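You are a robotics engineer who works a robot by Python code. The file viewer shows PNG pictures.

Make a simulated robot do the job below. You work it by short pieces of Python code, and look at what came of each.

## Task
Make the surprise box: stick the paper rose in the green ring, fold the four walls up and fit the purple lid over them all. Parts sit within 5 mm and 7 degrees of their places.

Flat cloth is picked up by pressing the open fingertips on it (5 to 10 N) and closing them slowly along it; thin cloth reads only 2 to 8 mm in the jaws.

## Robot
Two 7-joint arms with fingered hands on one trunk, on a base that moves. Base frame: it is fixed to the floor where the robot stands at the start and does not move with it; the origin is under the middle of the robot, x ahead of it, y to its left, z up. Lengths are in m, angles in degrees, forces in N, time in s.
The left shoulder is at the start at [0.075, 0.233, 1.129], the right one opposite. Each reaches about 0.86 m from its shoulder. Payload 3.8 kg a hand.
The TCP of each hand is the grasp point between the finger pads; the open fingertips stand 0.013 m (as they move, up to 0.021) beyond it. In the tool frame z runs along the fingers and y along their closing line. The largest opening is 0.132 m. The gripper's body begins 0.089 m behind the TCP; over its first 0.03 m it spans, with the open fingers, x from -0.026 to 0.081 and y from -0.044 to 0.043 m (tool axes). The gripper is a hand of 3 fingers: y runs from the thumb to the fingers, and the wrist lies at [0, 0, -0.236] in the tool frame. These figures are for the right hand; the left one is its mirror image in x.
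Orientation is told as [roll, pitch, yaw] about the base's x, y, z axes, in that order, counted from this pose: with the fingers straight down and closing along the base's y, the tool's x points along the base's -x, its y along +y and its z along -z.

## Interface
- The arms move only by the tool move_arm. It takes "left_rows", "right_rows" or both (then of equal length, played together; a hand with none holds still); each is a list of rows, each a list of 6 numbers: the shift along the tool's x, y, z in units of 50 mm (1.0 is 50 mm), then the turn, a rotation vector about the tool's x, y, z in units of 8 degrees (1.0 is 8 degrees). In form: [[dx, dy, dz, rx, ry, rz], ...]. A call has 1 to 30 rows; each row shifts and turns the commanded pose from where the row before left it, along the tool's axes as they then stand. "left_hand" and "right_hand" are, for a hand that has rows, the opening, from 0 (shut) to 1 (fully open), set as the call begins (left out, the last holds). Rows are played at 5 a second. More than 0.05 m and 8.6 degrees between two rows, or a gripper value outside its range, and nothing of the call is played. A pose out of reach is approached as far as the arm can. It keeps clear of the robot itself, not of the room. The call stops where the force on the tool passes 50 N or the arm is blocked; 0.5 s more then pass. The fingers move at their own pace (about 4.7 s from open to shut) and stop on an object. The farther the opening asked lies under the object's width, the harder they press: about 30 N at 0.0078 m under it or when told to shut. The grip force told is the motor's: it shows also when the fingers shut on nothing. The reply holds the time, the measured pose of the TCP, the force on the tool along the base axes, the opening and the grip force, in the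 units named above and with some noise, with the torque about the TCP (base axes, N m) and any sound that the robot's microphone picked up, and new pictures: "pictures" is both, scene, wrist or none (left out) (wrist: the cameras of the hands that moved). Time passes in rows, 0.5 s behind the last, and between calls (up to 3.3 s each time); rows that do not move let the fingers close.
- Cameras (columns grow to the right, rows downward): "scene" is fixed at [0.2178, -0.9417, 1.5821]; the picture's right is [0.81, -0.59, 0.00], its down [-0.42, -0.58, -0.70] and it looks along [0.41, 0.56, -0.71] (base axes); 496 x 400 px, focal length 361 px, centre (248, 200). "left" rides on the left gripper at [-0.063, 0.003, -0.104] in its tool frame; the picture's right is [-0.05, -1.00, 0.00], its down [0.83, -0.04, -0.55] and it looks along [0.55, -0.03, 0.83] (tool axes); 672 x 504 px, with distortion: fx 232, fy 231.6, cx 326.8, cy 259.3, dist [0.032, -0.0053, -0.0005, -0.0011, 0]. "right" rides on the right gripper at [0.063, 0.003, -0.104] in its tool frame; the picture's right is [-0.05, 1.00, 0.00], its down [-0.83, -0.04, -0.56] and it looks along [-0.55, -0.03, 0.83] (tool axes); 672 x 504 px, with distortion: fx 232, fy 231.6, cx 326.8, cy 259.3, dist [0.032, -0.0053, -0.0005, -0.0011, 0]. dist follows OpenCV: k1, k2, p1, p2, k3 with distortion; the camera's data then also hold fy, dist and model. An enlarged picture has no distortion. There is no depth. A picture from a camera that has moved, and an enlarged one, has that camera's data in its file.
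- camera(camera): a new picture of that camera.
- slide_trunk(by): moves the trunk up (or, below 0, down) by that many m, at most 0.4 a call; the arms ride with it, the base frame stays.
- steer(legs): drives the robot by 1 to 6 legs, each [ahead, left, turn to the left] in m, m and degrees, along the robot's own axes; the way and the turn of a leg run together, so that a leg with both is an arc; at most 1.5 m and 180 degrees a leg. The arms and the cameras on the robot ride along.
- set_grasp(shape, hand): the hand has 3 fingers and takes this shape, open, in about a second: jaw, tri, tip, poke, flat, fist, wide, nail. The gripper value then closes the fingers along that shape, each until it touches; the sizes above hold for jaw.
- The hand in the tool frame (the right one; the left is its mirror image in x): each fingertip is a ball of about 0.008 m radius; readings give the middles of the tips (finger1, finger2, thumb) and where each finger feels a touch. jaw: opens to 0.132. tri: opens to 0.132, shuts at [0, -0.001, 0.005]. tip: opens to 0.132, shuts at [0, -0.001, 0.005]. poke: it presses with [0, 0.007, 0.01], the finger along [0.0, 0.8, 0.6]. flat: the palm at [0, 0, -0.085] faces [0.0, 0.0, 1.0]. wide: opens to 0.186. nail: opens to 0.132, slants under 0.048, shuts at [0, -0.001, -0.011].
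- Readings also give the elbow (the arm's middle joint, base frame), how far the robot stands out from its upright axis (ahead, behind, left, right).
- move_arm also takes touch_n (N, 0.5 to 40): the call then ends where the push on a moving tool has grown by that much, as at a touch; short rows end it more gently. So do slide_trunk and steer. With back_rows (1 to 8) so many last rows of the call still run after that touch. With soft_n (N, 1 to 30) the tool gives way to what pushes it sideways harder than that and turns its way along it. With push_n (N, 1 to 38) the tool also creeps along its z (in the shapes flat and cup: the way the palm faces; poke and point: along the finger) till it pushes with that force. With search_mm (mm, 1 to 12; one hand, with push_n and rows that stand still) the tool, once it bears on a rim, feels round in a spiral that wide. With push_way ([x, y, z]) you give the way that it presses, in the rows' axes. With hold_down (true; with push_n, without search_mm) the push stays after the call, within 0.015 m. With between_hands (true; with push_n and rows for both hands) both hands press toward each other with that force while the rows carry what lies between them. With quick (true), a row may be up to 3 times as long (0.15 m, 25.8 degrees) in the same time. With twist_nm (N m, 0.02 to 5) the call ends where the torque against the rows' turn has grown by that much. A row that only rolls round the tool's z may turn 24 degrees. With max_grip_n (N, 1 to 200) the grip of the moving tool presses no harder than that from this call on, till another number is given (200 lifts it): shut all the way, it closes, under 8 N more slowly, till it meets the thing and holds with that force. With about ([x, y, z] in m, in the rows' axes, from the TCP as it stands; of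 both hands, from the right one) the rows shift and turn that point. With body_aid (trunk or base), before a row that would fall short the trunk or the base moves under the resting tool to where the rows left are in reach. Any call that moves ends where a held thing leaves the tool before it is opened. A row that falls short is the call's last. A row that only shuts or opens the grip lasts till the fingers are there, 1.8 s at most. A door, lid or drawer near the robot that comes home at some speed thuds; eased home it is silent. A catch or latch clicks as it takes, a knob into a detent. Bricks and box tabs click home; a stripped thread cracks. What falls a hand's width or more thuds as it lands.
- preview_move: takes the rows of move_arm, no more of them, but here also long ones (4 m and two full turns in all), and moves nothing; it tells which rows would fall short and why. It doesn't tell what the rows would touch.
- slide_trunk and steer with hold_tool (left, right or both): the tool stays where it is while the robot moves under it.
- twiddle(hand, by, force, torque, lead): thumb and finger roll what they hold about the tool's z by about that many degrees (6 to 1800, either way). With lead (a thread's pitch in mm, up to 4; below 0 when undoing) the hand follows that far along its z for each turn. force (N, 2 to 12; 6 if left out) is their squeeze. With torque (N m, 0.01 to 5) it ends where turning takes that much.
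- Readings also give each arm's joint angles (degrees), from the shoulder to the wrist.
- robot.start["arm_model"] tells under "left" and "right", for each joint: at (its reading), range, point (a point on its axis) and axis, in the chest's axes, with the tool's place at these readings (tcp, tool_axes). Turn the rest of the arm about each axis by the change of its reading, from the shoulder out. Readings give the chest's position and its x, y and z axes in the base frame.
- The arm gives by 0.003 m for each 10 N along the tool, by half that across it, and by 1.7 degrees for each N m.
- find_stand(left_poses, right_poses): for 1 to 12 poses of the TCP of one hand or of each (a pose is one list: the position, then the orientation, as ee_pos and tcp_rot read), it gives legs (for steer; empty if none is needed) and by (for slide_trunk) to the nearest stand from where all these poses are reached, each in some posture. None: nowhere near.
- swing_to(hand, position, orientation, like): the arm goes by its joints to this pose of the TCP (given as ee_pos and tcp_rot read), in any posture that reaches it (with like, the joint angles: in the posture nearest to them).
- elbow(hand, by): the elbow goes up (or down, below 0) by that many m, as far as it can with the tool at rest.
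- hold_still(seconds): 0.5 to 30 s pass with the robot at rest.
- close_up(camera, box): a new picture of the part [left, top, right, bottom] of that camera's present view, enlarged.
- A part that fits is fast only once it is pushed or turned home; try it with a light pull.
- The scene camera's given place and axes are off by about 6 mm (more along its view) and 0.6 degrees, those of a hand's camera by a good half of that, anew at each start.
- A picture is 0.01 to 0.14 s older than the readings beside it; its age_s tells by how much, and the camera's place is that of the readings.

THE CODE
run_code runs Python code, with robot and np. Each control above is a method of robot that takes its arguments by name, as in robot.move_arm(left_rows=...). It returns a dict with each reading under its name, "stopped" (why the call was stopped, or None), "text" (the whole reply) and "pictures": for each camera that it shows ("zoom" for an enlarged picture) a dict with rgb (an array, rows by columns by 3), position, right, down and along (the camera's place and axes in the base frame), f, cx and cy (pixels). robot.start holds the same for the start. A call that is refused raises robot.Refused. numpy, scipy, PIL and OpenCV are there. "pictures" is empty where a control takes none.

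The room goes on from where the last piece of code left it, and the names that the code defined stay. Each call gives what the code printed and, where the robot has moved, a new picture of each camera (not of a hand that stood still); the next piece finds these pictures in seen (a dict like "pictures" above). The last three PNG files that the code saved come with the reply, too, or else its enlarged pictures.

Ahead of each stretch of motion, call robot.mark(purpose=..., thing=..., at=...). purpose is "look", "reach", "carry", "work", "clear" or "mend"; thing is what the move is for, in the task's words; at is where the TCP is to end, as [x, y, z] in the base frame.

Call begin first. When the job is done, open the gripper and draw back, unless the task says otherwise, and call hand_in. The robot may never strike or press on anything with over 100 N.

Request:
begin()

```text
The code runs in /workdir/runs/start0.
t: 0.0
left_ee_pos: [0.3656, -0.0647, 1.0765]
left_tcp_rot: [-0.1, -0.1, 0.0]
left_wrist_force: [0.3, -0.3, 0.0]
left_moment: [-0.01, -0.02, -0.02]
left_width: 0.1322
left_gripper_force: 0.0
left_shape: jaw
left_fingertips: [[-0.012, 0.0743, 0.0051], [0.0122, 0.0737, 0.0045], [-0.0005, -0.0749, 0.0039]]
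left_joint angles: [126.1, 30.4, -58.9, 97.0, -71.4, 105.3, 9.1]
left_elbow: [0.3825, 0.2196, 1.2266]
right_ee_pos: [0.2893, -0.3838, 1.1185]
right_tcp_rot: [0.0, 0.0, 0.0]
right_wrist_force: [0.3, -0.1, -0.2]
right_moment: [0.04, 0.02, -0.02]
right_width: 0.1318
right_gripper_force: 0.0
right_shape: jaw
right_fingertips: [[0.0124, 0.0736, 0.0049], [-0.0125, 0.0745, 0.0045], [0.0004, -0.075, 0.0039]]
right_joint angles: [60.8, 145.0, -23.2, 120.5, -39.1, 88.4, 107.8]
right_elbow: [-0.0014, -0.4552, 1.3408]
trunk travel left (down, up): [-0.412, 0.07]
robot x, y, heading: [0.0008, 0.0015, 0.0]
stands out: [0.453, 0.28, 0.305, 0.531]
chest position: [0.029, 0.0001, 1.1141]
chest axes: [[0.9262, 0.0, -0.377], [0.0, 1.0, 0.0], [0.377, 0.0, 0.9262]]
at 0 s; pictures: scene, right, left
```

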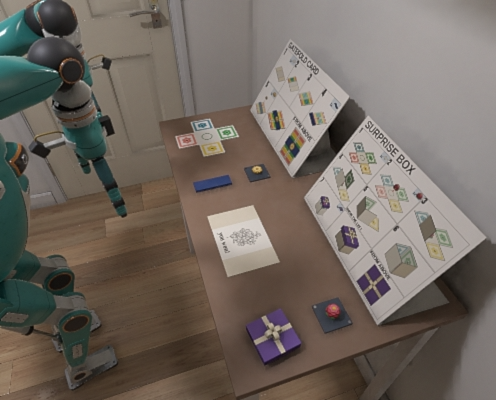

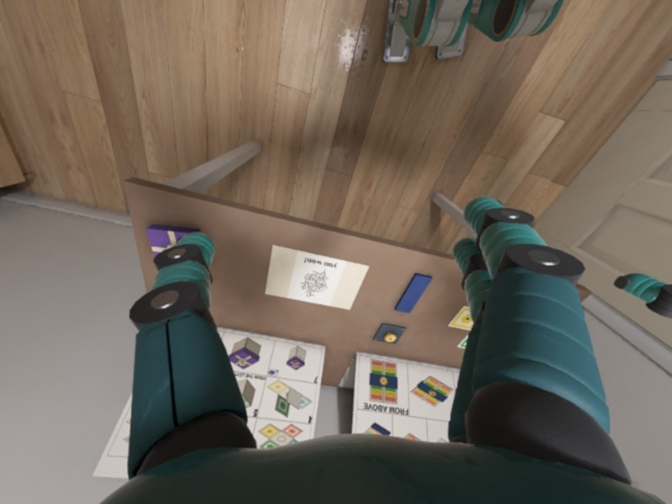

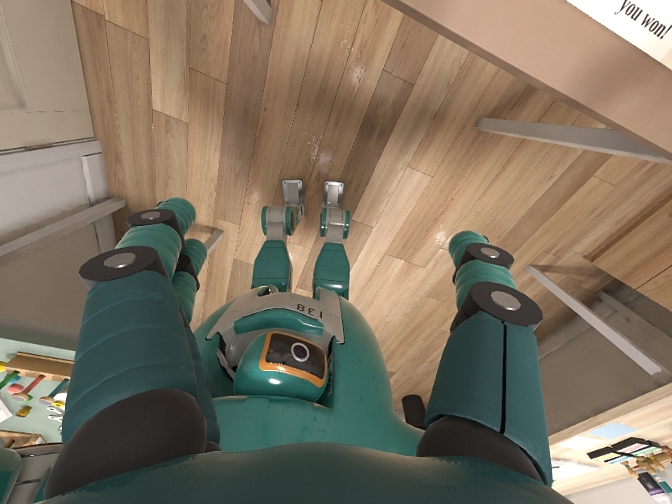

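```python
from PIL import Image
def save(p,name):
    Image.fromarray(np.asarray(p['rgb']).astype('uint8')).save(name)
print(robot.start.keys())
Z={}
for n,b in dict(board=[300,110,490,330],net=[165,105,250,170],lid=[235,285,365,375]).items():
    r=robot.close_up(camera='scene',box=b)
    Z[n]=r['pictures']['zoom']; save(Z[n],n+'.png')
    print({k:v for k,v in Z[n].items() if k!='rgb'},Z[n]['rgb'].shape)
print(robot.start['arm_model'])
for k,p in robot.start['pictures'].items(): print(k,{k:v for k,v in p.items() if k!='rgb'})
```

```text
dict_keys(['stopped', 'text', 't', 'left_ee_pos', 'left_tcp_rot', 'left_wrist_force', 'left_moment', 'left_width', 'left_gripper_force', 'left_shape', 'left_fingertips', 'left_joint angles', 'left_elbow', 'right_ee_pos', 'right_tcp_rot', 'right_wrist_force', 'right_moment', 'right_width', 'right_gripper_force', 'right_shape', 'right_fingertips', 'right_joint angles', 'right_elbow', 'trunk travel left (down, up)', 'robot x, y, heading', 'stands out', 'chest position', 'chest axes', 'pictures', 'arm_model'])
{'position': array([ 0.2178, -0.9417,  1.5821]), 'right': array([ 0.8054, -0.5928,  0.    ]), 'down': array([-0.4238, -0.5757, -0.6992]), 'along': array([ 0.4145,  0.5631, -0.7149]), 'f': 656.7, 'cx': 45.1, 'cy': 163.6, 'age_s': 0.059} (400, 496, 3)
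{'position': array([ 0.2178, -0.9417,  1.5821]), 'right': array([ 0.8054, -0.5928,  0.    ]), 'down': array([-0.4238, -0.5757, -0.6992]), 'along': array([ 0.4145,  0.5631, -0.7149]), 'f': 2107.7, 'cx': 484.3, 'cy': 564.7, 'age_s': 0.059} (400, 496, 3)
{'position': array([ 0.2178, -0.9417,  1.5821]), 'right': array([ 0.8054, -0.5928,  0.    ]), 'down': array([-0.4238, -0.5757, -0.6992]), 'along': array([ 0.4145,  0.5631, -0.7149]), 'f': 1378.1, 'cx': 49.6, 'cy': -296.0, 'age_s': 0.059} (400, 496, 3)
{'left': {'at': [126.07, 30.42, -58.88, 96.97, -71.43, 105.3, 9.08], 'range': [[-66.0, 170.0], [-23.0, 147.0], [-147.0, 147.0], [2.0, 144.0], [-164.0, 164.0], [-115.0, 115.0], [-172.0, 172.0]], 'point': [[0.02, 0.1739, 0.0], [0.0365, 0.2333, 0.031], [0.1126, 0.2381, 0.0905], [0.2858, 0.221, 0.2371], [0.2855, 0.1283, 0.2739], [0.2369, -0.0645, 0.3116], [0.2576, -0.0644, 0.2607]], 'axis': [[0.0, -0.9553, -0.2955], [-0.5888, -0.2389, 0.7722], [-0.7868, -0.0493, -0.6152], [0.5997, -0.2967, -0.7432], [0.2403, 0.9526, -0.1864], [0.9145, -0.1578, 0.3725], [-0.3773, -0.0007, 0.9261]], 'slides': [False, False, False, False, False, False, False], 'tcp': [0.3261, -0.0643, 0.0927], 'tool_axes': [[-0.9261, 0.0, -0.3773], [-0.0003, 1.0, 0.0006], [0.3773, 0.0007, -0.9261]]}, 'right': {'at': [60.81, 144.97, -23.24, 120.45, -39.1, 88.44, 107.75], 'range': [[-66.0, 170.0], [-23.0, 147.0], [-147.0, 147.0], [2.0, 144.0], [-164.0, 164.0], [-115.0, 115.0], [-172.0, 172.0]], 'point': [[0.02, -0.1739, 0.0], [0.0378, -0.2398, 0.01], [-0.0139, -0.3043, 0.0602], [-0.1133, -0.4559, 0.1978], [-0.0312, -0.4445, 0.2532], [0.1493, -0.3829, 0.3208], [0.17, -0.3829, 0.2699]], 'axis': [[0.0, -0.9553, 0.2955], [-0.4877, -0.258, -0.834], [-0.5349, -0.6667, 0.519], [-0.4416, 0.7443, 0.501], [0.8921, 0.3045, 0.334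], [-0.2822, 0.9525, -0.1147], [0.3772, 0.0002, -0.9261]], 'slides': [False, False, False, False, False, False, False], 'tcp': [0.2385, -0.3828, 0.1019], 'tool_axes': [[-0.9261, 0.0003, -0.3772], [0.0002, 1.0, 0.0003], [0.3772, 0.0002, -0.9261]]}}
scene {'position': array([ 0.2178, -0.9417,  1.5821]), 'right': array([ 0.8054, -0.5928,  0.    ]), 'down': array([-0.4238, -0.5757, -0.6992]), 'along': array([ 0.4145,  0.5631, -0.7149]), 'f': 361.2, 'cx': 248.0, 'cy': 200.0, 'age_s': 0.059}
right {'position': array([ 0.2252, -0.3791,  1.2214]), 'right': array([0.0539, 0.9985, 0.0027]), 'down': array([ 0.8299, -0.0463,  0.5562]), 'along': array([ 0.5554, -0.0277, -0.8311]), 'f': 232.0, 'cx': 326.8, 'cy': 259.3, 'fy': 231.6, 'dist': array([ 0.032 , -0.0053, -0.0005, -0.0011,  0.    ]), 'model': 'radial', 'age_s': 0.027}
left {'position': array([ 0.4272, -0.0615,  1.1793]), 'right': array([ 5.090e-02, -9.987e-01, -4.000e-04]), 'down': array([-0.8309, -0.0425,  0.5549]), 'along': array([-0.5542, -0.0279, -0.8319]), 'f': 232.0, 'cx': 326.8, 'cy': 259.3, 'fy': 231.6, 'dist': array([ 0.032 , -0.0053, -0.0005, -0.0011,  0.    ]), 'model': 'radial', 'age_s': 0.052}
at 0 s; pictures: board.png, net.png, lid.png
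```

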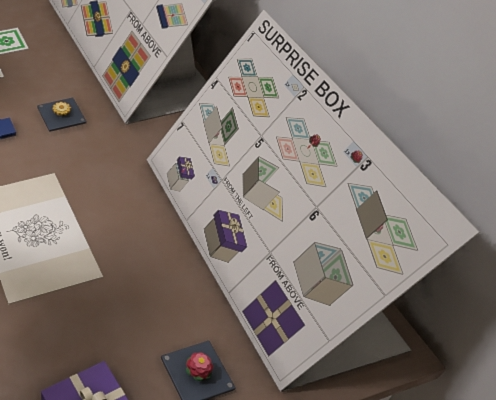

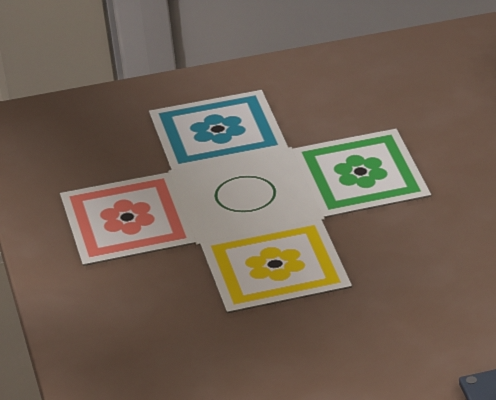

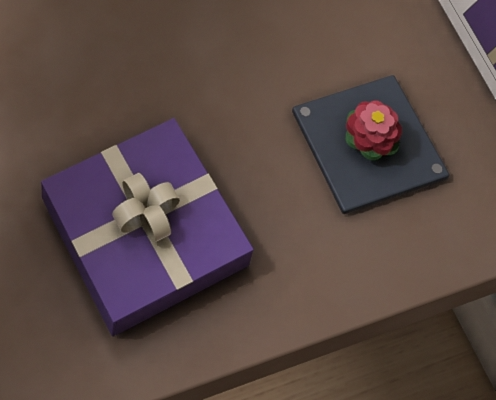

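```python
import cv2
def zoom(cam,b,name=None,scale=2):
    r=robot.close_up(camera=cam,box=b); p=r['pictures']['zoom']
    if name: Image.fromarray(p['rgb']).resize((p['rgb'].shape[1]*scale,p['rgb'].shape[0]*scale),Image.BICUBIC).save(name+'.png')
    return p
a=zoom('scene',[335,125,418,192],'b1');b=zoom('scene',[305,160,388,227],'b2');c=zoom('scene',[370,170,470,280],'b3')
```

```text
at 0 s; pictures: b1.png, b2.png, b3.png
```

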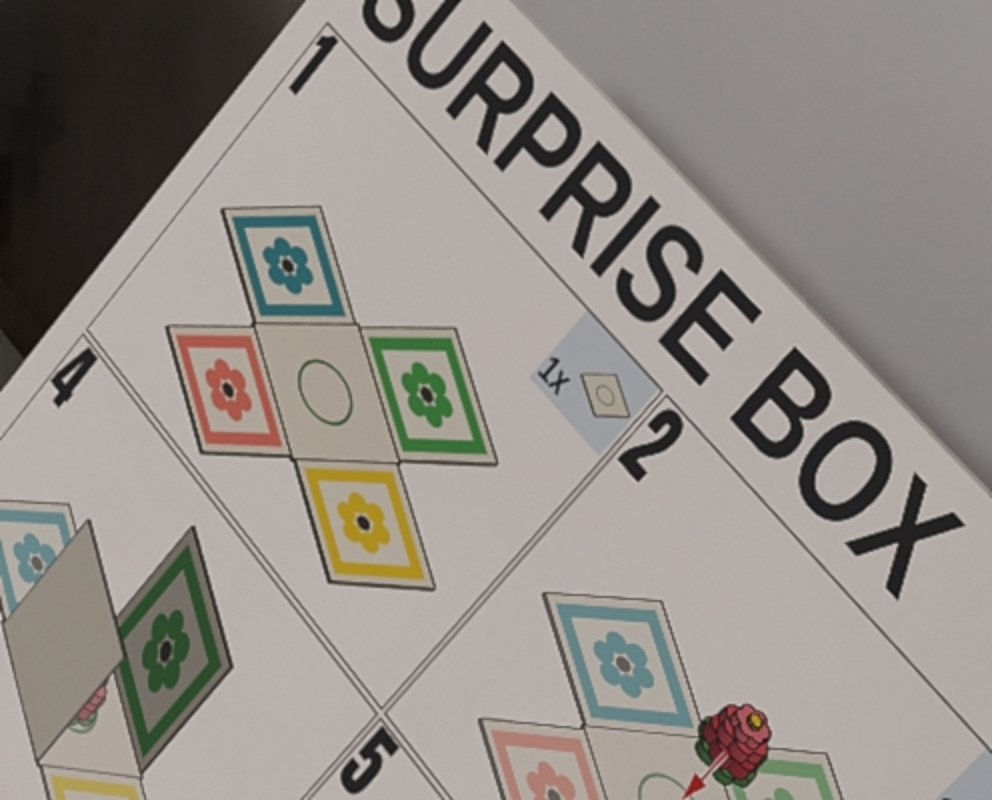

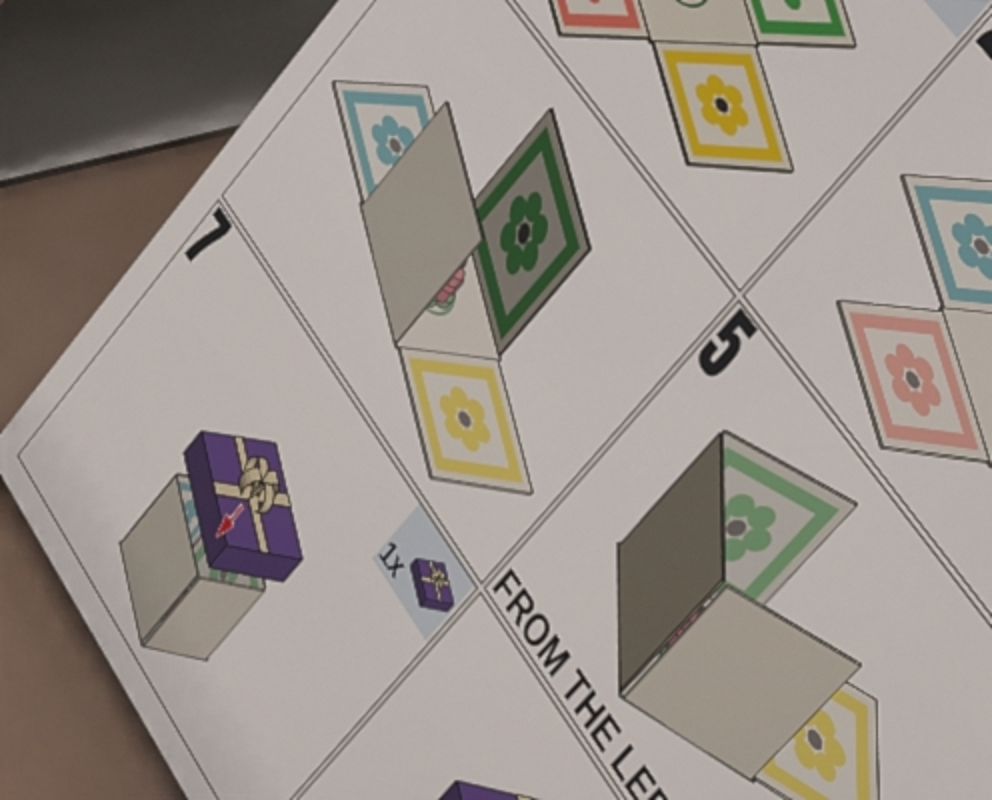

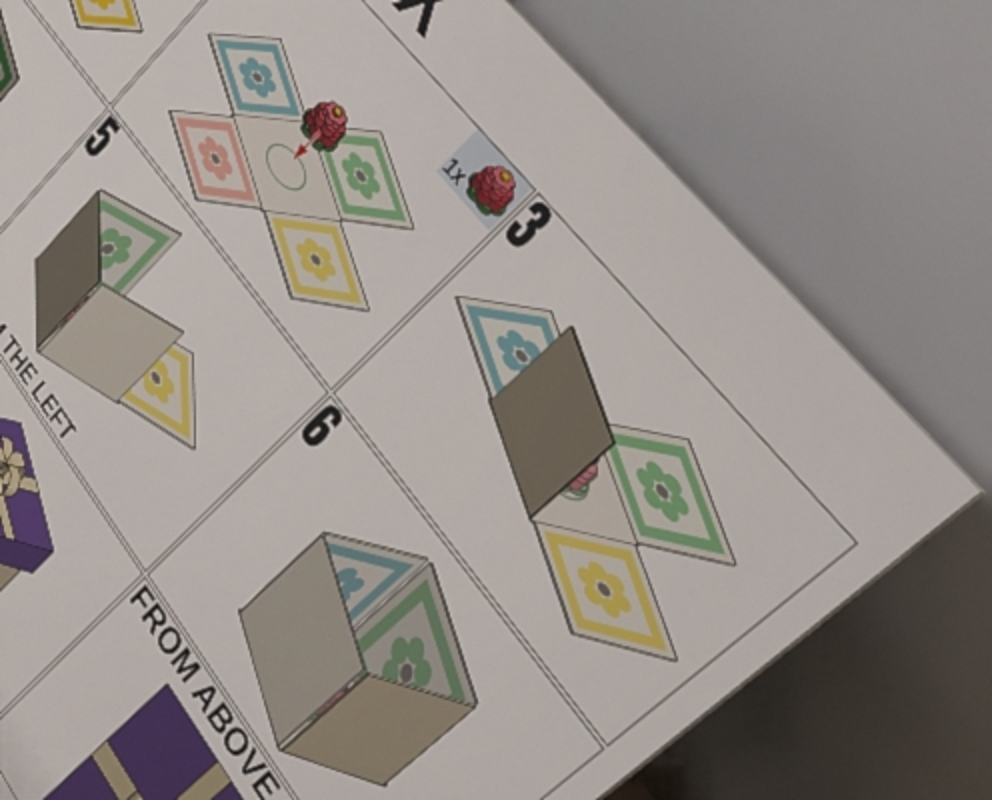

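```python
a=zoom('right',[240,220,500,400],'b1');b=zoom('scene',[172,110,244,162],'b2');c=zoom('scene',[180,150,290,290],'b3')
for p in (a,b,c): print({k:v for k,v in p.items() if k!='rgb'},p['rgb'].shape)
```

```text
{'position': array([ 0.2252, -0.3791,  1.2214]), 'right': array([0.0539, 0.9985, 0.0027]), 'down': array([ 0.8299, -0.0463,  0.5562]), 'along': array([ 0.5554, -0.0277, -0.8311]), 'f': 606.7, 'cx': 225.3, 'cy': 121.7, 'age_s': 0.027} (506, 672, 3)
{'position': array([ 0.2178, -0.9417,  1.5821]), 'right': array([ 0.8054, -0.5928,  0.    ]), 'down': array([-0.4238, -0.5757, -0.6992]), 'along': array([ 0.4145,  0.5631, -0.7149]), 'f': 2488.3, 'cx': 523.6, 'cy': 640.9, 'age_s': 0.059} (400, 496, 3)
{'position': array([ 0.2178, -0.9417,  1.5821]), 'right': array([ 0.8054, -0.5928,  0.    ]), 'down': array([-0.4238, -0.5757, -0.6992]), 'along': array([ 0.4145,  0.5631, -0.7149]), 'f': 1032.0, 'cx': 285.1, 'cy': 142.9, 'age_s': 0.059} (400, 496, 3)
at 0 s; pictures: b1.png, b2.png, b3.png
```

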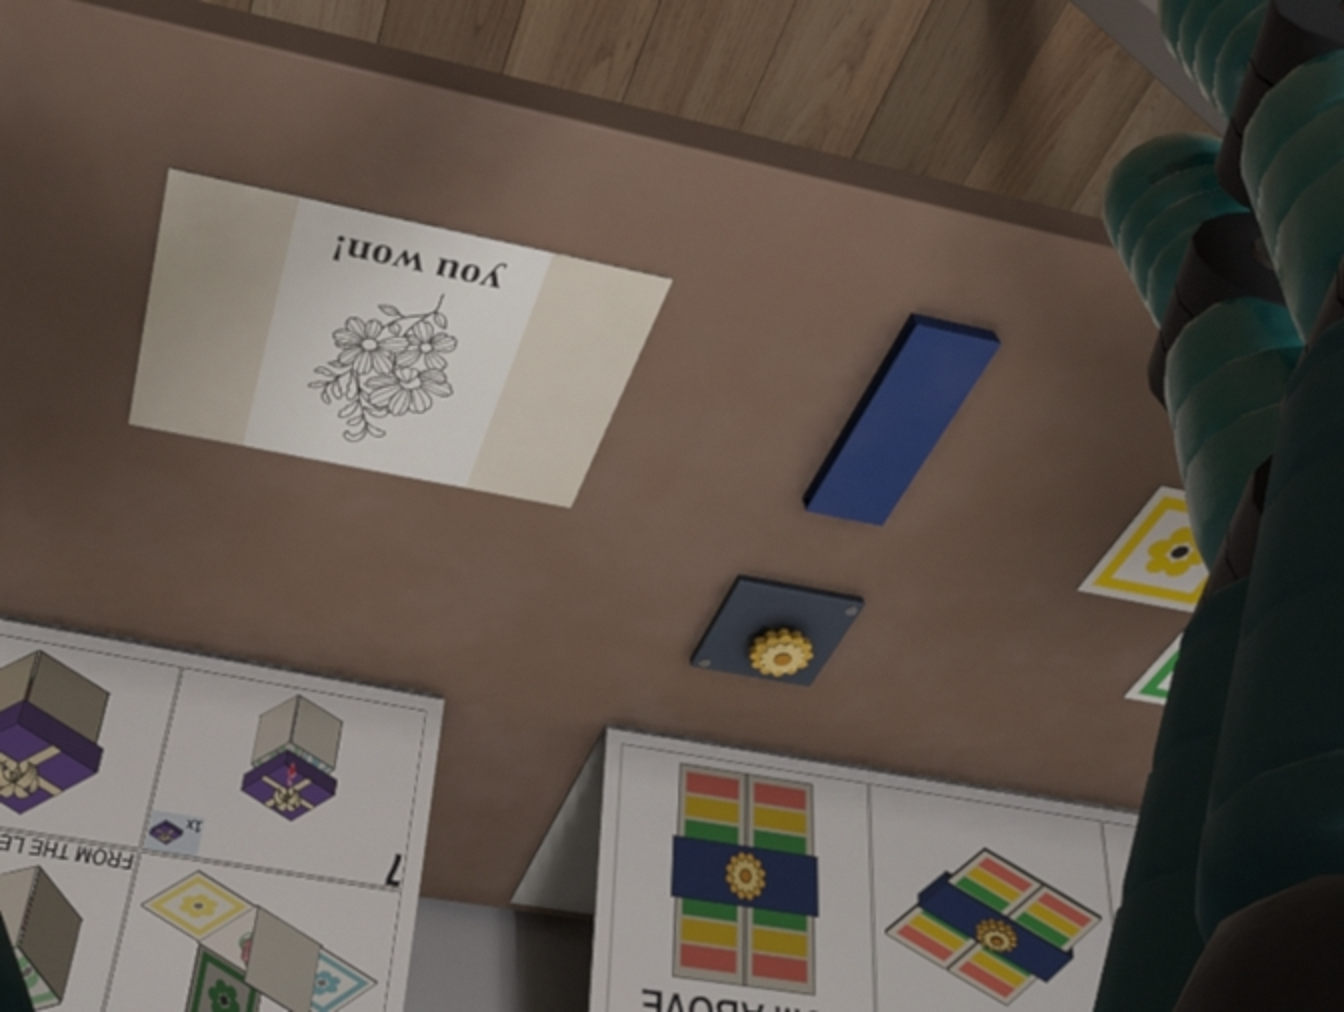

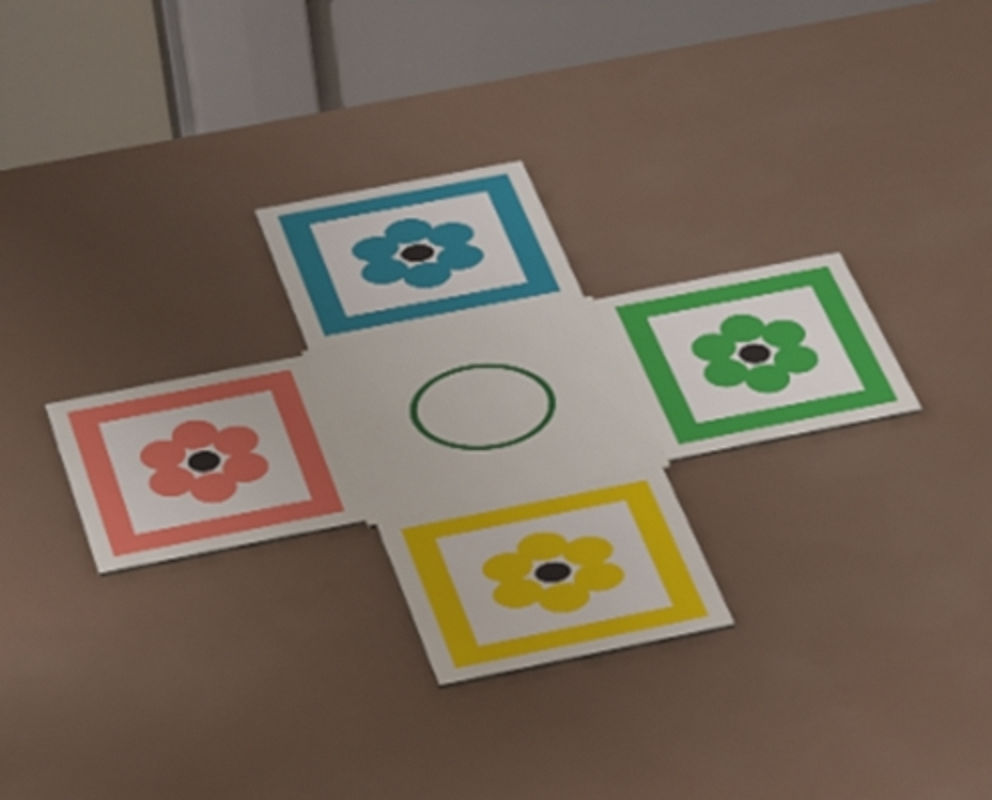

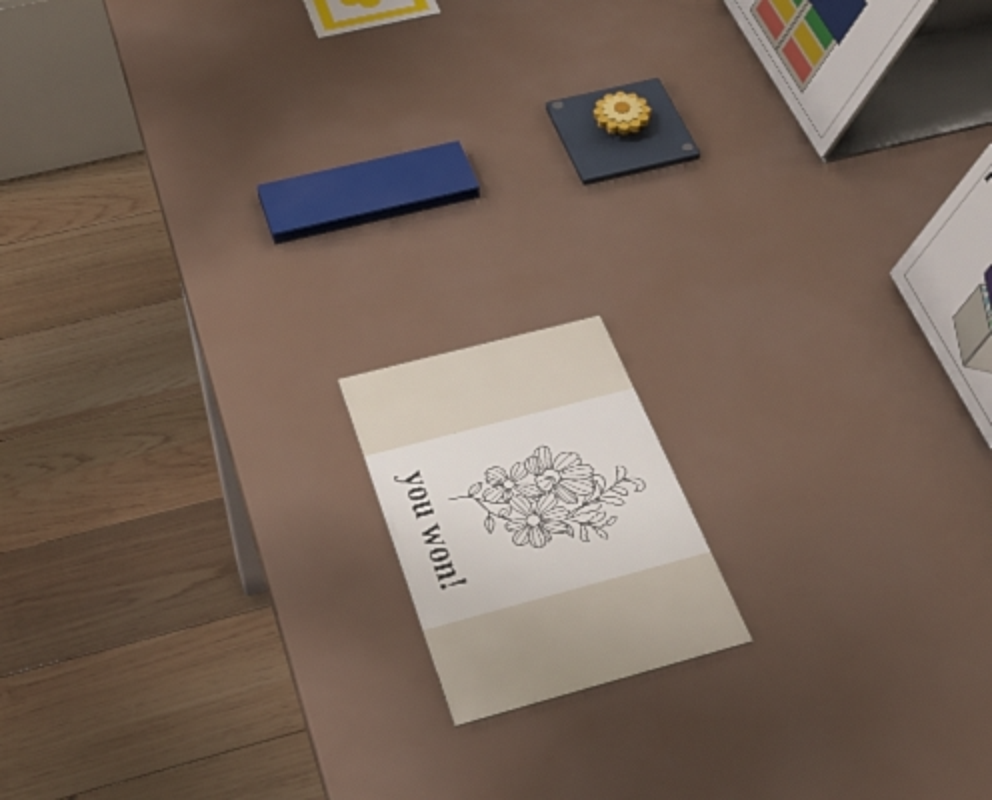

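```python
np.set_printoptions(precision=4,suppress=True,linewidth=160)
def ray(p,u,v,s=1):
    u=(u+0.5)/s-0.5 if s!=1 else u; v=(v+0.5)/s-0.5 if s!=1 else v
    if 'dist' in p and p.get('dist') is not None:
        K=np.array([[p['f'],0,p['cx']],[0,p.get('fy',p['f']),p['cy']],[0,0,1]])
        x,y=cv2.undistortPoints(np.array([[[u,v]]],float),K,np.array(p['dist']))[0,0]
    else: x,y=(u-p['cx'])/p['f'],(v-p['cy'])/p['f']
    d=np.array(p['along'])+x*np.array(p['right'])+y*np.array(p['down'])
    return np.array(p['position']),d/np.linalg.norm(d)
def onz(p,u,v,z,s=1):
    o,d=ray(p,u,v,s); return o+d*(z-o[2])/d[2]
def tri(*rs):
    A=sum(np.eye(3)-np.outer(d,d) for o,d in rs); B=sum((np.eye(3)-np.outer(d,d))@o for o,d in rs)
    x=np.linalg.solve(A,B); return x,[round(float(np.linalg.norm(np.cross(x-o,d))),4) for o,d in rs]
def proj(p,X):
    X=np.atleast_2d(X)-np.array(p['position'])
    c=np.stack([X@p['right'],X@p['down'],X@p['along']],1)
    if p.get('dist') is not None:
        K=np.array([[p['f'],0,p['cx']],[0,p.get('fy',p['f']),p['cy']],[0,0,1]])
        return cv2.projectPoints(c,np.zeros(3),np.zeros(3),K,np.array(p['dist']))[0][:,0]
    return c[:,:2]/c[:,2:]*p['f']+[p['cx'],p['cy']]
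for (u1,u2) in [((169,168),(455,724)),((672,280),(338,379)),((571,507),(600,316)),((129,423),(752,640))]:
    print(tri(ray(a,*u1,2),ray(c,*u2,2)))
print(tri(ray(a,1078,590,2),ray(b,734,623,2)),tri(ray(a,1163,487,2),ray(b,441,685,2)))
A0,B0,C0=a,b,c
```

```text
(array([ 0.4724, -0.507 ,  0.7891]), [0.0021, 0.0021])
(array([ 0.5426, -0.2968,  0.7845]), [0.0008, 0.0008])
(array([ 0.6787, -0.3418,  0.7863]), [0.0001, 0.0001])
(array([ 0.6081, -0.5512,  0.7904]), [0.0011, 0.0011])
(array([ 0.7582, -0.0709,  0.7834]), [0.0017, 0.0017]) (array([ 0.686 , -0.0437,  0.78  ]), [0.0018, 0.0018])
at 0 s; pictures: none, as the robot has not moved
```

```python
zt=0.786
netpx=dict(r1=(46,404),r2=(101,573),y1=(441,685),y2=(734,623),g1=(921,408),g2=(839,253),b1=(521,161),b2=(256,210),c=(483,406),k1=(303,352),k2=(370,526),k3=(670,465),k4=(590,296))
NP={k:onz(B0,*v,zt,2) for k,v in netpx.items()}
for k,v in NP.items(): print(k,v)
for k in 'rygb':
    d=NP[k+'2']-NP[k+'1']; print(k,np.linalg.norm(d),np.degrees(np.arctan2(d[1],d[0])),np.linalg.norm((NP[k+'2']+NP[k+'1'])/2-NP['c']))
S=robot.start['pictures']['scene']
for u in [(160,122),(237,397),(466,312),(250,106),(378,325),(305,197),(293,178),(249,110)]: print(u,onz(S,*u,zt))
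a=zoom('scene',[305,292,365,338],'b1');b=zoom('scene',[238,302,314,370],'b2')
for p in (a,b): print({k:v for k,v in p.items() if k!='rgb'},p['rgb'].shape)
c=zoom('right',[130,200,230,275],'b3');print({k:v for k,v in c.items() if k!='rgb'})
A1,B1,C1=a,b,c
```

```text
r1 [0.6582 0.1135 0.786 ]
r2 [0.6341 0.039  0.786 ]
y1 [ 0.6811 -0.0529  0.786 ]
y2 [ 0.755  -0.0759  0.786 ]
g1 [ 0.8477 -0.0283  0.786 ]
g2 [0.8716 0.0453 0.786 ]
b1 [0.8245 0.1375 0.786 ]
b2 [0.7507 0.1609 0.786 ]
c [0.7529 0.0427 0.786 ]
k1 [0.7264 0.0932 0.786 ]
k2 [0.7007 0.0149 0.786 ]
k3 [ 0.7789 -0.0095  0.786 ]
k4 [0.8041 0.069  0.786 ]
r 0.0782990814450836 -107.92580549703156 0.11191195037664632
y 0.0774104601445999 -17.31029349780466 0.11260391840195265
g 0.07734940460853734 71.95986780918282 0.1121362632250185
b 0.07741190125832352 162.4270031903427 0.11201636760800943
(160, 122) [0.6552 0.2327 0.786 ]
(237, 397) [ 0.3331 -0.7477  0.786 ]
(466, 312) [ 0.875  -0.9188  0.786 ]
(250, 106) [1.0084 0.1184 0.786 ]
(378, 325) [ 0.6818 -0.8165  0.786 ]
(305, 197) [ 0.8298 -0.4092  0.786 ]
(293, 178) [ 0.858  -0.3209  0.786 ]
(249, 110) [0.9869 0.0962 0.786 ]
{'position': array([ 0.2178, -0.9417,  1.5821]), 'right': array([ 0.8054, -0.5928,  0.    ]), 'down': array([-0.4238, -0.5757, -0.6992]), 'along': array([ 0.4145,  0.5631, -0.7149]), 'f': 2985.9, 'cx': -471.2, 'cy': -750.7, 'age_s': 0.059} (400, 496, 3)
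{'position': array([ 0.2178, -0.9417,  1.5821]), 'right': array([ 0.8054, -0.5928,  0.    ]), 'down': array([-0.4238, -0.5757, -0.6992]), 'along': array([ 0.4145,  0.5631, -0.7149]), 'f': 2124.7, 'cx': 83.3, 'cy': -600.0, 'age_s': 0.059} (400, 496, 3)
{'position': array([ 0.2252, -0.3791,  1.2214]), 'right': array([0.0539, 0.9985, 0.0027]), 'down': array([ 0.8299, -0.0463,  0.5562]), 'along': array([ 0.5554, -0.0277, -0.8311]), 'f': 1574.2, 'cx': 1314.2, 'cy': 399.5, 'age_s': 0.027}
at 0 s; pictures: b1.png, b2.png, b3.png
```

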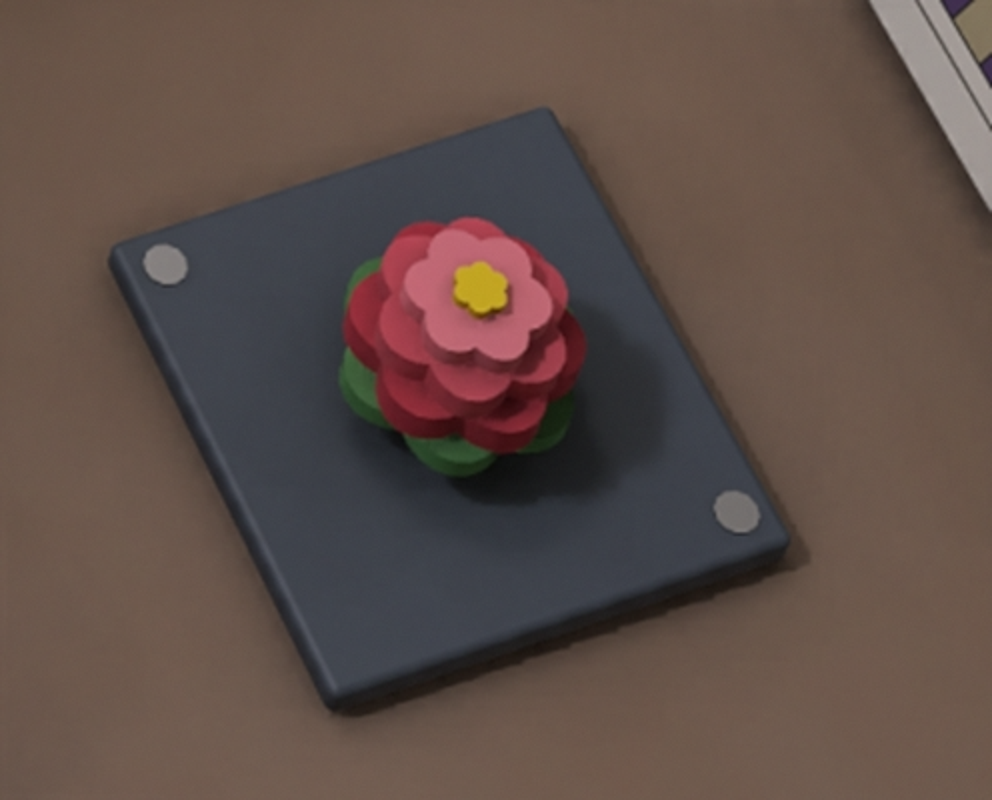

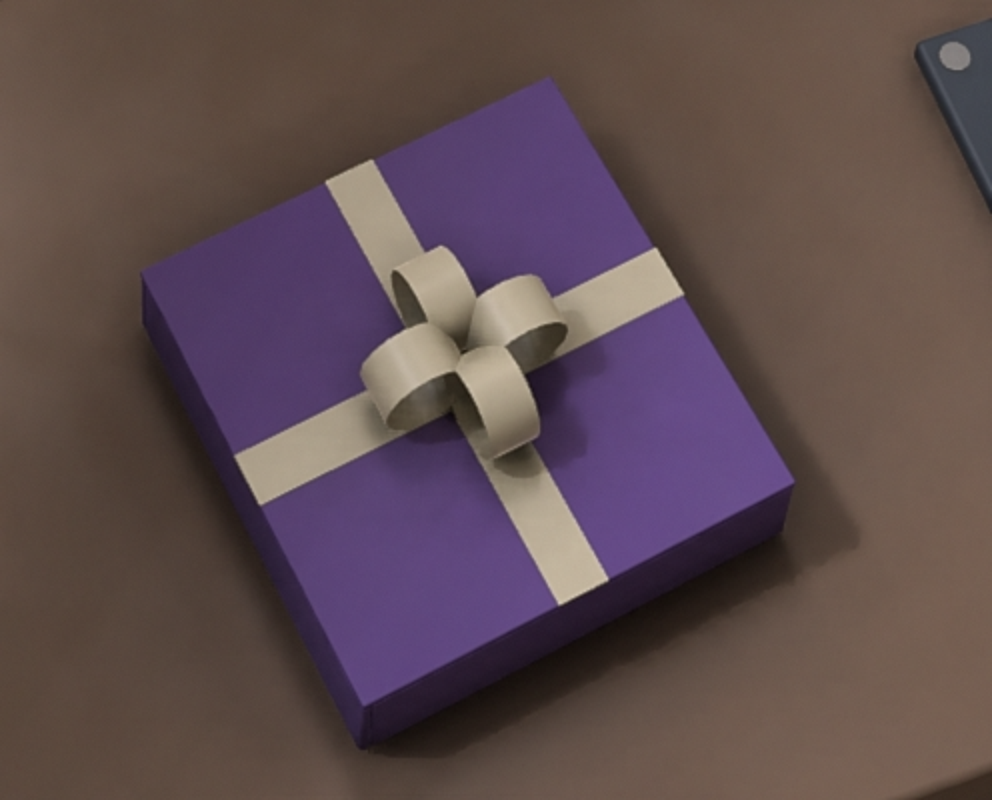

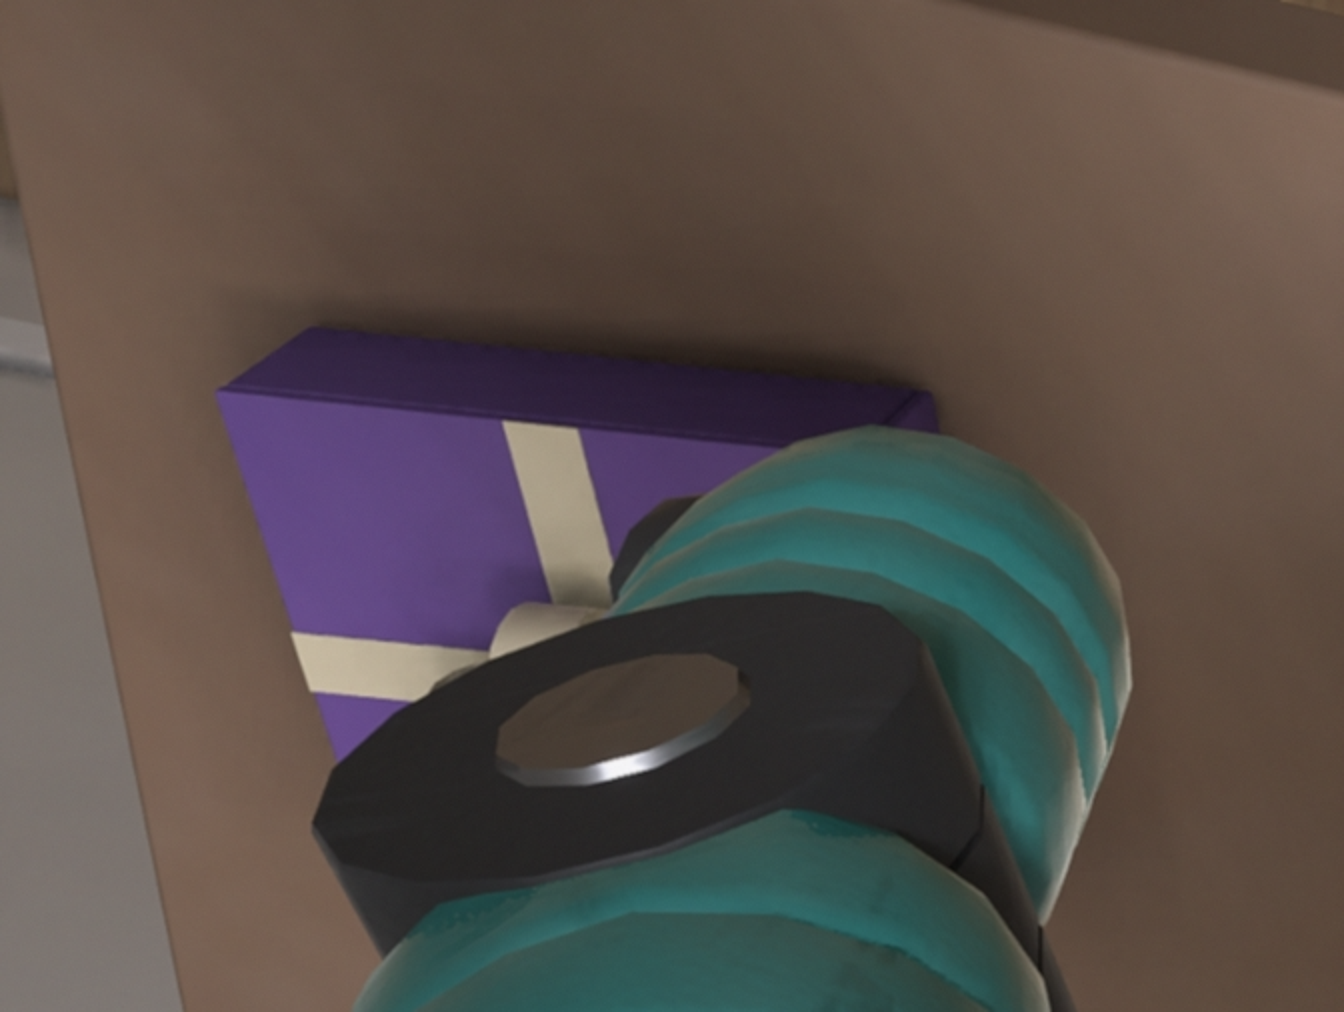

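```python
from scipy.spatial.transform import Rotation as Rot, Slerp
from scipy.optimize import least_squares
def height(p,top,bot,z0,s=2):
    B=onz(p,*bot,z0,s); o,d=ray(p,*top,s)
    x,e=tri((o,d),(B,np.array([0,0,1.]))); return B,x[2]-z0,e
print(height(B1,(794,483),(782,532),zt),height(B1,(364,705),(361,750),zt),height(B1,(141,272),(143,325),zt))
print(tri(ray(B1,364,705,2),ray(C1,217,390,2)),tri(ray(B1,361,750,2),ray(C1,313,327,2)),tri(ray(B1,143,325,2),ray(C1,932,393,2)))
Lc=np.array([onz(B1,*u,zt+0.022,2) for u in [(141,272),(364,705),(794,483),(551,77)]])
print(Lc,Lc.mean(0)); 
for i in range(4):
    d=Lc[(i+1)%4]-Lc[i]; print(np.linalg.norm(d),np.degrees(np.arctan2(d[1],d[0])))
Tc=np.array([onz(A1,*u,zt+0.005,2) for u in [(108,250),(332,702),(792,540),(549,104)]]);print(Tc,Tc.mean(0),np.linalg.norm(Tc[0]-Tc[1]))
sc=(onz(A1,166,264,zt+.005,2)+onz(A1,737,512,zt+.005,2))/2; print('tray c',sc,proj(A1,sc)*2)
print('rose top',tri(ray(A1,481,287,2),(sc,np.array([0,0,1.]))))
print('mm/px',np.dot(sc-A1['position'],A1['along'])/A1['f']/2*1000)
th=np.radians(-17.8); nn=np.array([np.cos(th),np.sin(th),0]); ll=np.array([-np.sin(th),np.cos(th),0]); up=np.array([0,0,1.])
def nl(x): return np.array([x@nn,x@ll,x[2]])
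PL=robot.start['pictures']['left'];PR=robot.start['pictures']['right']
print('legs',nl(onz(PL,480,125,0)),nl(onz(PR,437,197,0)),nl(onz(PR,257,147,0)))
print('feet',onz(PL,293,180,0.02),onz(PL,334,182,0.02),onz(PR,397,62,0.02))
print('knee',tri(ray(PL,335,207),ray(PR,440,45)))
a=zoom('scene',[385,178,435,208],'b1')
```

```text
(array([ 0.5031, -0.7484,  0.786 ]), np.float64(0.022002963101767525), [0.0, 0.0]) (array([ 0.4152, -0.7327,  0.786 ]), np.float64(0.02143179556263386), [0.0001, 0.0001]) (array([ 0.4304, -0.645 ,  0.786 ]), np.float64(0.022770716654384127), [0.0001, 0.0001])
(array([ 0.4113, -0.7345,  0.8125]), [0.0025, 0.0025]) (array([ 0.4117, -0.7344,  0.7904]), [0.0024, 0.0024]) (array([ 0.4276, -0.6467,  0.7891]), [0.0019, 0.0019])
[[ 0.4304 -0.6445  0.808 ]
 [ 0.4149 -0.7327  0.808 ]
 [ 0.5031 -0.7484  0.808 ]
 [ 0.5191 -0.66    0.808 ]] [ 0.4669 -0.6964  0.808 ]
0.08950919666584804 -99.91961993689786
0.08953499237280324 -10.065439790756097
0.08979692153244433 79.76968765681077
0.09002165232497072 170.11763568114233
[[ 0.5892 -0.6922  0.791 ]
 [ 0.5675 -0.7593  0.791 ]
 [ 0.6354 -0.7806  0.791 ]
 [ 0.6574 -0.7135  0.791 ]] [ 0.6124 -0.7364  0.791 ] 0.07051654862752742
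tray c [ 0.6133 -0.736   0.791 ] [[446.7967 385.4695]]
rose top (array([ 0.6133, -0.736 ,  0.8198]), [0.0001, 0.0001])
mm/px 0.14155377577813674
legs [ 0.582  -0.5806  0.    ] [0.5839 0.3866 0.    ] [ 0.5827 -0.5641  0.    ]
feet [0.1109 0.0875 0.02  ] [ 0.112  -0.1126  0.02  ] [ 0.1137 -0.0937  0.02  ]
knee (array([ 0.1363, -0.0981,  0.4411]), [0.0099, 0.0099])
at 0 s; pictures: b1.png
```

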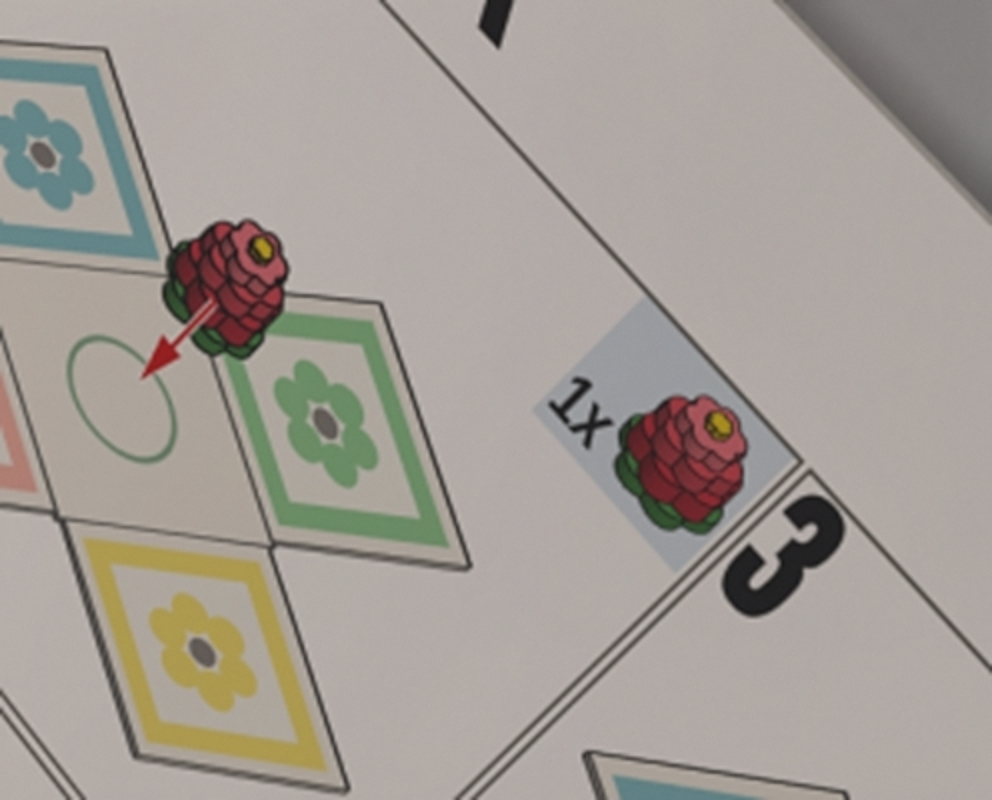

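```python
R0=np.diag([-1.,1,-1])
def Rrpy(e): return Rot.from_euler('xyz',e,degrees=True).as_matrix()@R0
def rpy(R): return Rot.from_matrix(R@R0.T).as_euler('xyz',degrees=True)
def Rz(a): return Rot.from_euler('z',a,degrees=True).as_matrix()
AM=robot.start['arm_model']
def fk(h,q,cp,cR):
    m=AM[h]; R=np.eye(3); t=np.zeros(3); pts=[]
    for i in range(7):
        p=np.array(m['point'][i]); ax=np.array(m['axis'][i]); ax=ax/np.linalg.norm(ax)
        pts.append(R@p+t)
        Ri=Rot.from_rotvec(ax*np.radians(q[i]-m['at'][i])).as_matrix()
        t=R@(p-Ri@p)+t; R=R@Ri
    P=R@np.array(m['tcp'])+t; T=R@np.array(m['tool_axes']).T
    return cp+cR@P,cR@T,cp+np.array(pts)@cR.T
st=robot.start
cp0=np.array(st['chest position']); cR0=np.array(st['chest axes']).T
for h in ('left','right'):
    P,T,pts=fk(h,st[h+'_joint angles'],cp0,cR0); print(P,rpy(T),pts[3])
def ik(h,P,R,cp,cR,q0,w=0.002):
    rg=np.array(AM[h]['range']); lo,hi=rg[:,0]+3,rg[:,1]-3
    q0=np.clip(q0,lo+.1,hi-.1)
    def f(q):
        p,T,_=fk(h,q,cp,cR)
        return np.r_[(p-P)*100,Rot.from_matrix(T@R.T).as_rotvec()*20,(q-q0)*w*.5,(q-rg.mean(1))*w*.5]
    s=least_squares(f,q0,bounds=(lo,hi)); return s.x,np.linalg.norm(s.fun[:6])
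def chest(x,y,hd,dz=0): return np.array([x,y,0])+Rz(hd)@cp0+[0,0,dz],Rz(hd)@cR0
NC=NP['c'].copy(); ROSE=np.array([0.612,-0.737,0.806]); LID=np.array([0.466,-0.697,0.80])
def Rleft(phi,tilt=45):  # left hand pointing along heading phi, tilted down, camera on the lower side
    d=np.array([np.cos(np.radians(phi)),np.sin(np.radians(phi)),0]); t=np.radians(tilt)
    z=d*np.cos(t)-up*np.sin(t); x=d*np.sin(t)+up*np.cos(t); return np.c_[x,np.cross(z,x),z]
for (n0,l0,hd) in [(0.30,0.05,0),(0.28,0.05,10),(0.32,0.08,0),(0.30,0.02,0)]:
    b=n0*nn+l0*ll; cp,cR=chest(b[0],b[1],hd); print('stand',b,hd)
    for h,nm,P,R in [('right','rose',ROSE,Rrpy([0,0,20])),('right','lid',LID,Rrpy([0,0,-10])),('right','lid',LID,Rrpy([0,0,80])),('right','net',NC+[0,0,.02],Rrpy([0,0,162])),('right','net72',NC+[0,0,.08],Rrpy([0,0,72])),('right','net252',NC+[0,0,.08],Rrpy([0,0,252])),('left','front',NC-0.03*nn+[0,0,.05],Rleft(-17.8)),('left','frontback',NC-0.14*nn+[0,0,.03],Rleft(-17.8)),('left','side',NC+0.03*ll+[0,0,.05],Rleft(-107.8)),('left','sideback',NC+0.14*ll+[0,0,.03],Rleft(-107.8))]:
        q,e=ik(h,P,R,cp,cR,np.array([70,50,-40,80,-50,70,0.])); print('  ',nm,q.round(0),round(e,2),fk(h,q,cp,cR)[2][3].round(2))
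```

```text
[ 0.3657 -0.0642  1.077 ] [ 0.073  -0.0213 -0.0353] [0.383  0.2209 1.2261]
[ 0.2883 -0.3825  1.1185] [-0.0233 -0.0385 -0.0287] [-0.0014 -0.4557  1.3401]
stand [ 0.3009 -0.0441  0.    ] 0
   rose [ 26. 114. -53.  77. -49.  53.  39.] 0.0 [ 0.41 -0.59  1.21]
   lid [ 17. 131. -76. 103. -12.  27.  35.] 0.0 [ 0.4  -0.55  1.29]
   lid [ 37. 130. -88. 104. -32.  30. -40.] 0.0 [ 0.37 -0.56  1.28]
   net [108.  22. -83.  84. -93.  80.  13.] 0.0 [ 0.7  -0.25  1.1 ]
   net72 [114.  24. -81.  86. -87.  83. 103.] 0.0 [ 0.7  -0.25  1.13]
   net252 [112.  24. -79.  85. -88.  85. -77.] 0.0 [ 0.7  -0.25  1.13]
   front [  19.  -20.  -11.  141.  -14.  -95. -108.] 1.03 [0.35 0.08 0.81]
   frontback [ -25.  -20.  -33.  141.  -27.  -51. -106.] 7.53 [0.16 0.07 0.88]
   side [ 71.  65. -54.  97. -61.  67.  17.] 0.0 [0.59 0.42 1.03]
   sideback [ 68.  67. -50.  80. -56.  78.  -0.] 0.0 [0.57 0.44 1.03]
stand [ 0.2819 -0.038   0.    ] 10
   rose [ 22. 119. -72.  75. -20.  46.  19.] 0.0 [ 0.47 -0.55  1.23]
   lid [  27.  130. -100.  100.    7.   29.   15.] 0.0 [ 0.45 -0.53  1.28]
   lid [  52.  132. -114.   99.  -19.   30.  -55.] 0.0 [ 0.4  -0.54  1.28]
   net [101.  35. -78.  92. -97.  83.  17.] 0.0 [ 0.72 -0.25  1.08]
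   net72 [105.  37. -75.  94. -92.  88. 107.] 0.0 [ 0.72 -0.25  1.11]
   net252 [106.  38. -76.  94. -91.  87. -73.] 0.0 [ 0.72 -0.25  1.12]
   front [ 73.  46. -66. 134.  22. -83. -19.] 0.0 [0.53 0.4  0.97]
   frontback [   3.  -20.  -24.  141.  -15.  -86. -113.] 3.78 [0.23 0.08 0.82]
   side [ 84.  47. -62.  80. -61.  73.  13.] 0.0 [0.56 0.39 1.03]
   sideback [ 83.  48. -59.  61. -59.  85.  -5.] 0.0 [0.56 0.4  1.03]
stand [ 0.3291 -0.0217  0.    ] 0
   rose [ 24. 115. -57.  75. -41.  51.  30.] 0.0 [ 0.44 -0.57  1.21]
   lid [ 22. 130. -84. 100.  -7.  29.  26.] 0.0 [ 0.42 -0.53  1.28]
   lid [ 42. 130. -96. 100. -25.  31. -50.] 0.0 [ 0.39 -0.54  1.28]
   net [105.  26. -82.  94. -96.  82.  18.] 0.0 [ 0.73 -0.25  1.09]
   net72 [110.  28. -78.  96. -90.  86. 109.] 0.0 [ 0.73 -0.25  1.12]
   net252 [110.  28. -78.  96. -90.  86. -71.] 0.0 [ 0.73 -0.25  1.12]
   front [  13.  -20.  -22.  141.  -22.  -92. -103.] 2.01 [0.35 0.1  0.81]
   frontback [ -38.  -20.  -44.  141.  -37.  -42. -103.] 7.16 [0.15 0.08 0.92]
   side [ 71.  65. -55. 104. -64.  63.  23.] 0.0 [0.61 0.45 1.03]
   sideback [ 65.  70. -50.  90. -57.  73.   5.] 0.0 [0.59 0.47 1.03]
stand [ 0.2918 -0.0727  0.    ] 0
   rose [ 26. 115. -51.  84. -52.  51.  45.] 0.0 [ 0.4  -0.61  1.22]
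   lid [ 14. 134. -71. 109. -13.  23.  39.] 0.0 [ 0.4  -0.57  1.3 ]
   lid [ 35. 132. -84. 110. -37.  27. -32.] 0.0 [ 0.36 -0.58  1.29]
   net [110.  16. -85.  75. -91.  79.  10.] 0.0 [ 0.68 -0.24  1.1 ]
   net72 [116.  19. -84.  77. -84.  82. 100.] 0.0 [ 0.68 -0.25  1.14]
   net252 [114.  19. -80.  77. -87.  84. -79.] 0.0 [ 0.68 -0.25  1.13]
   front [  22.  -20.   -2.  141.   -9.  -97. -113.] 1.27 [0.36 0.05 0.8 ]
   frontback [ -22.  -20.  -11.  141.   11.  -49. -129.] 8.22 [0.16 0.05 0.86]
   side [ 70.  66. -52.  93. -59.  70.  13.] 0.0 [0.57 0.4  1.04]
   sideback [ 68.  67. -50.  75. -56.  82.  -5.] 0.0 [0.56 0.41 1.03]
at 0 s; pictures: none, as the robot has not moved
```

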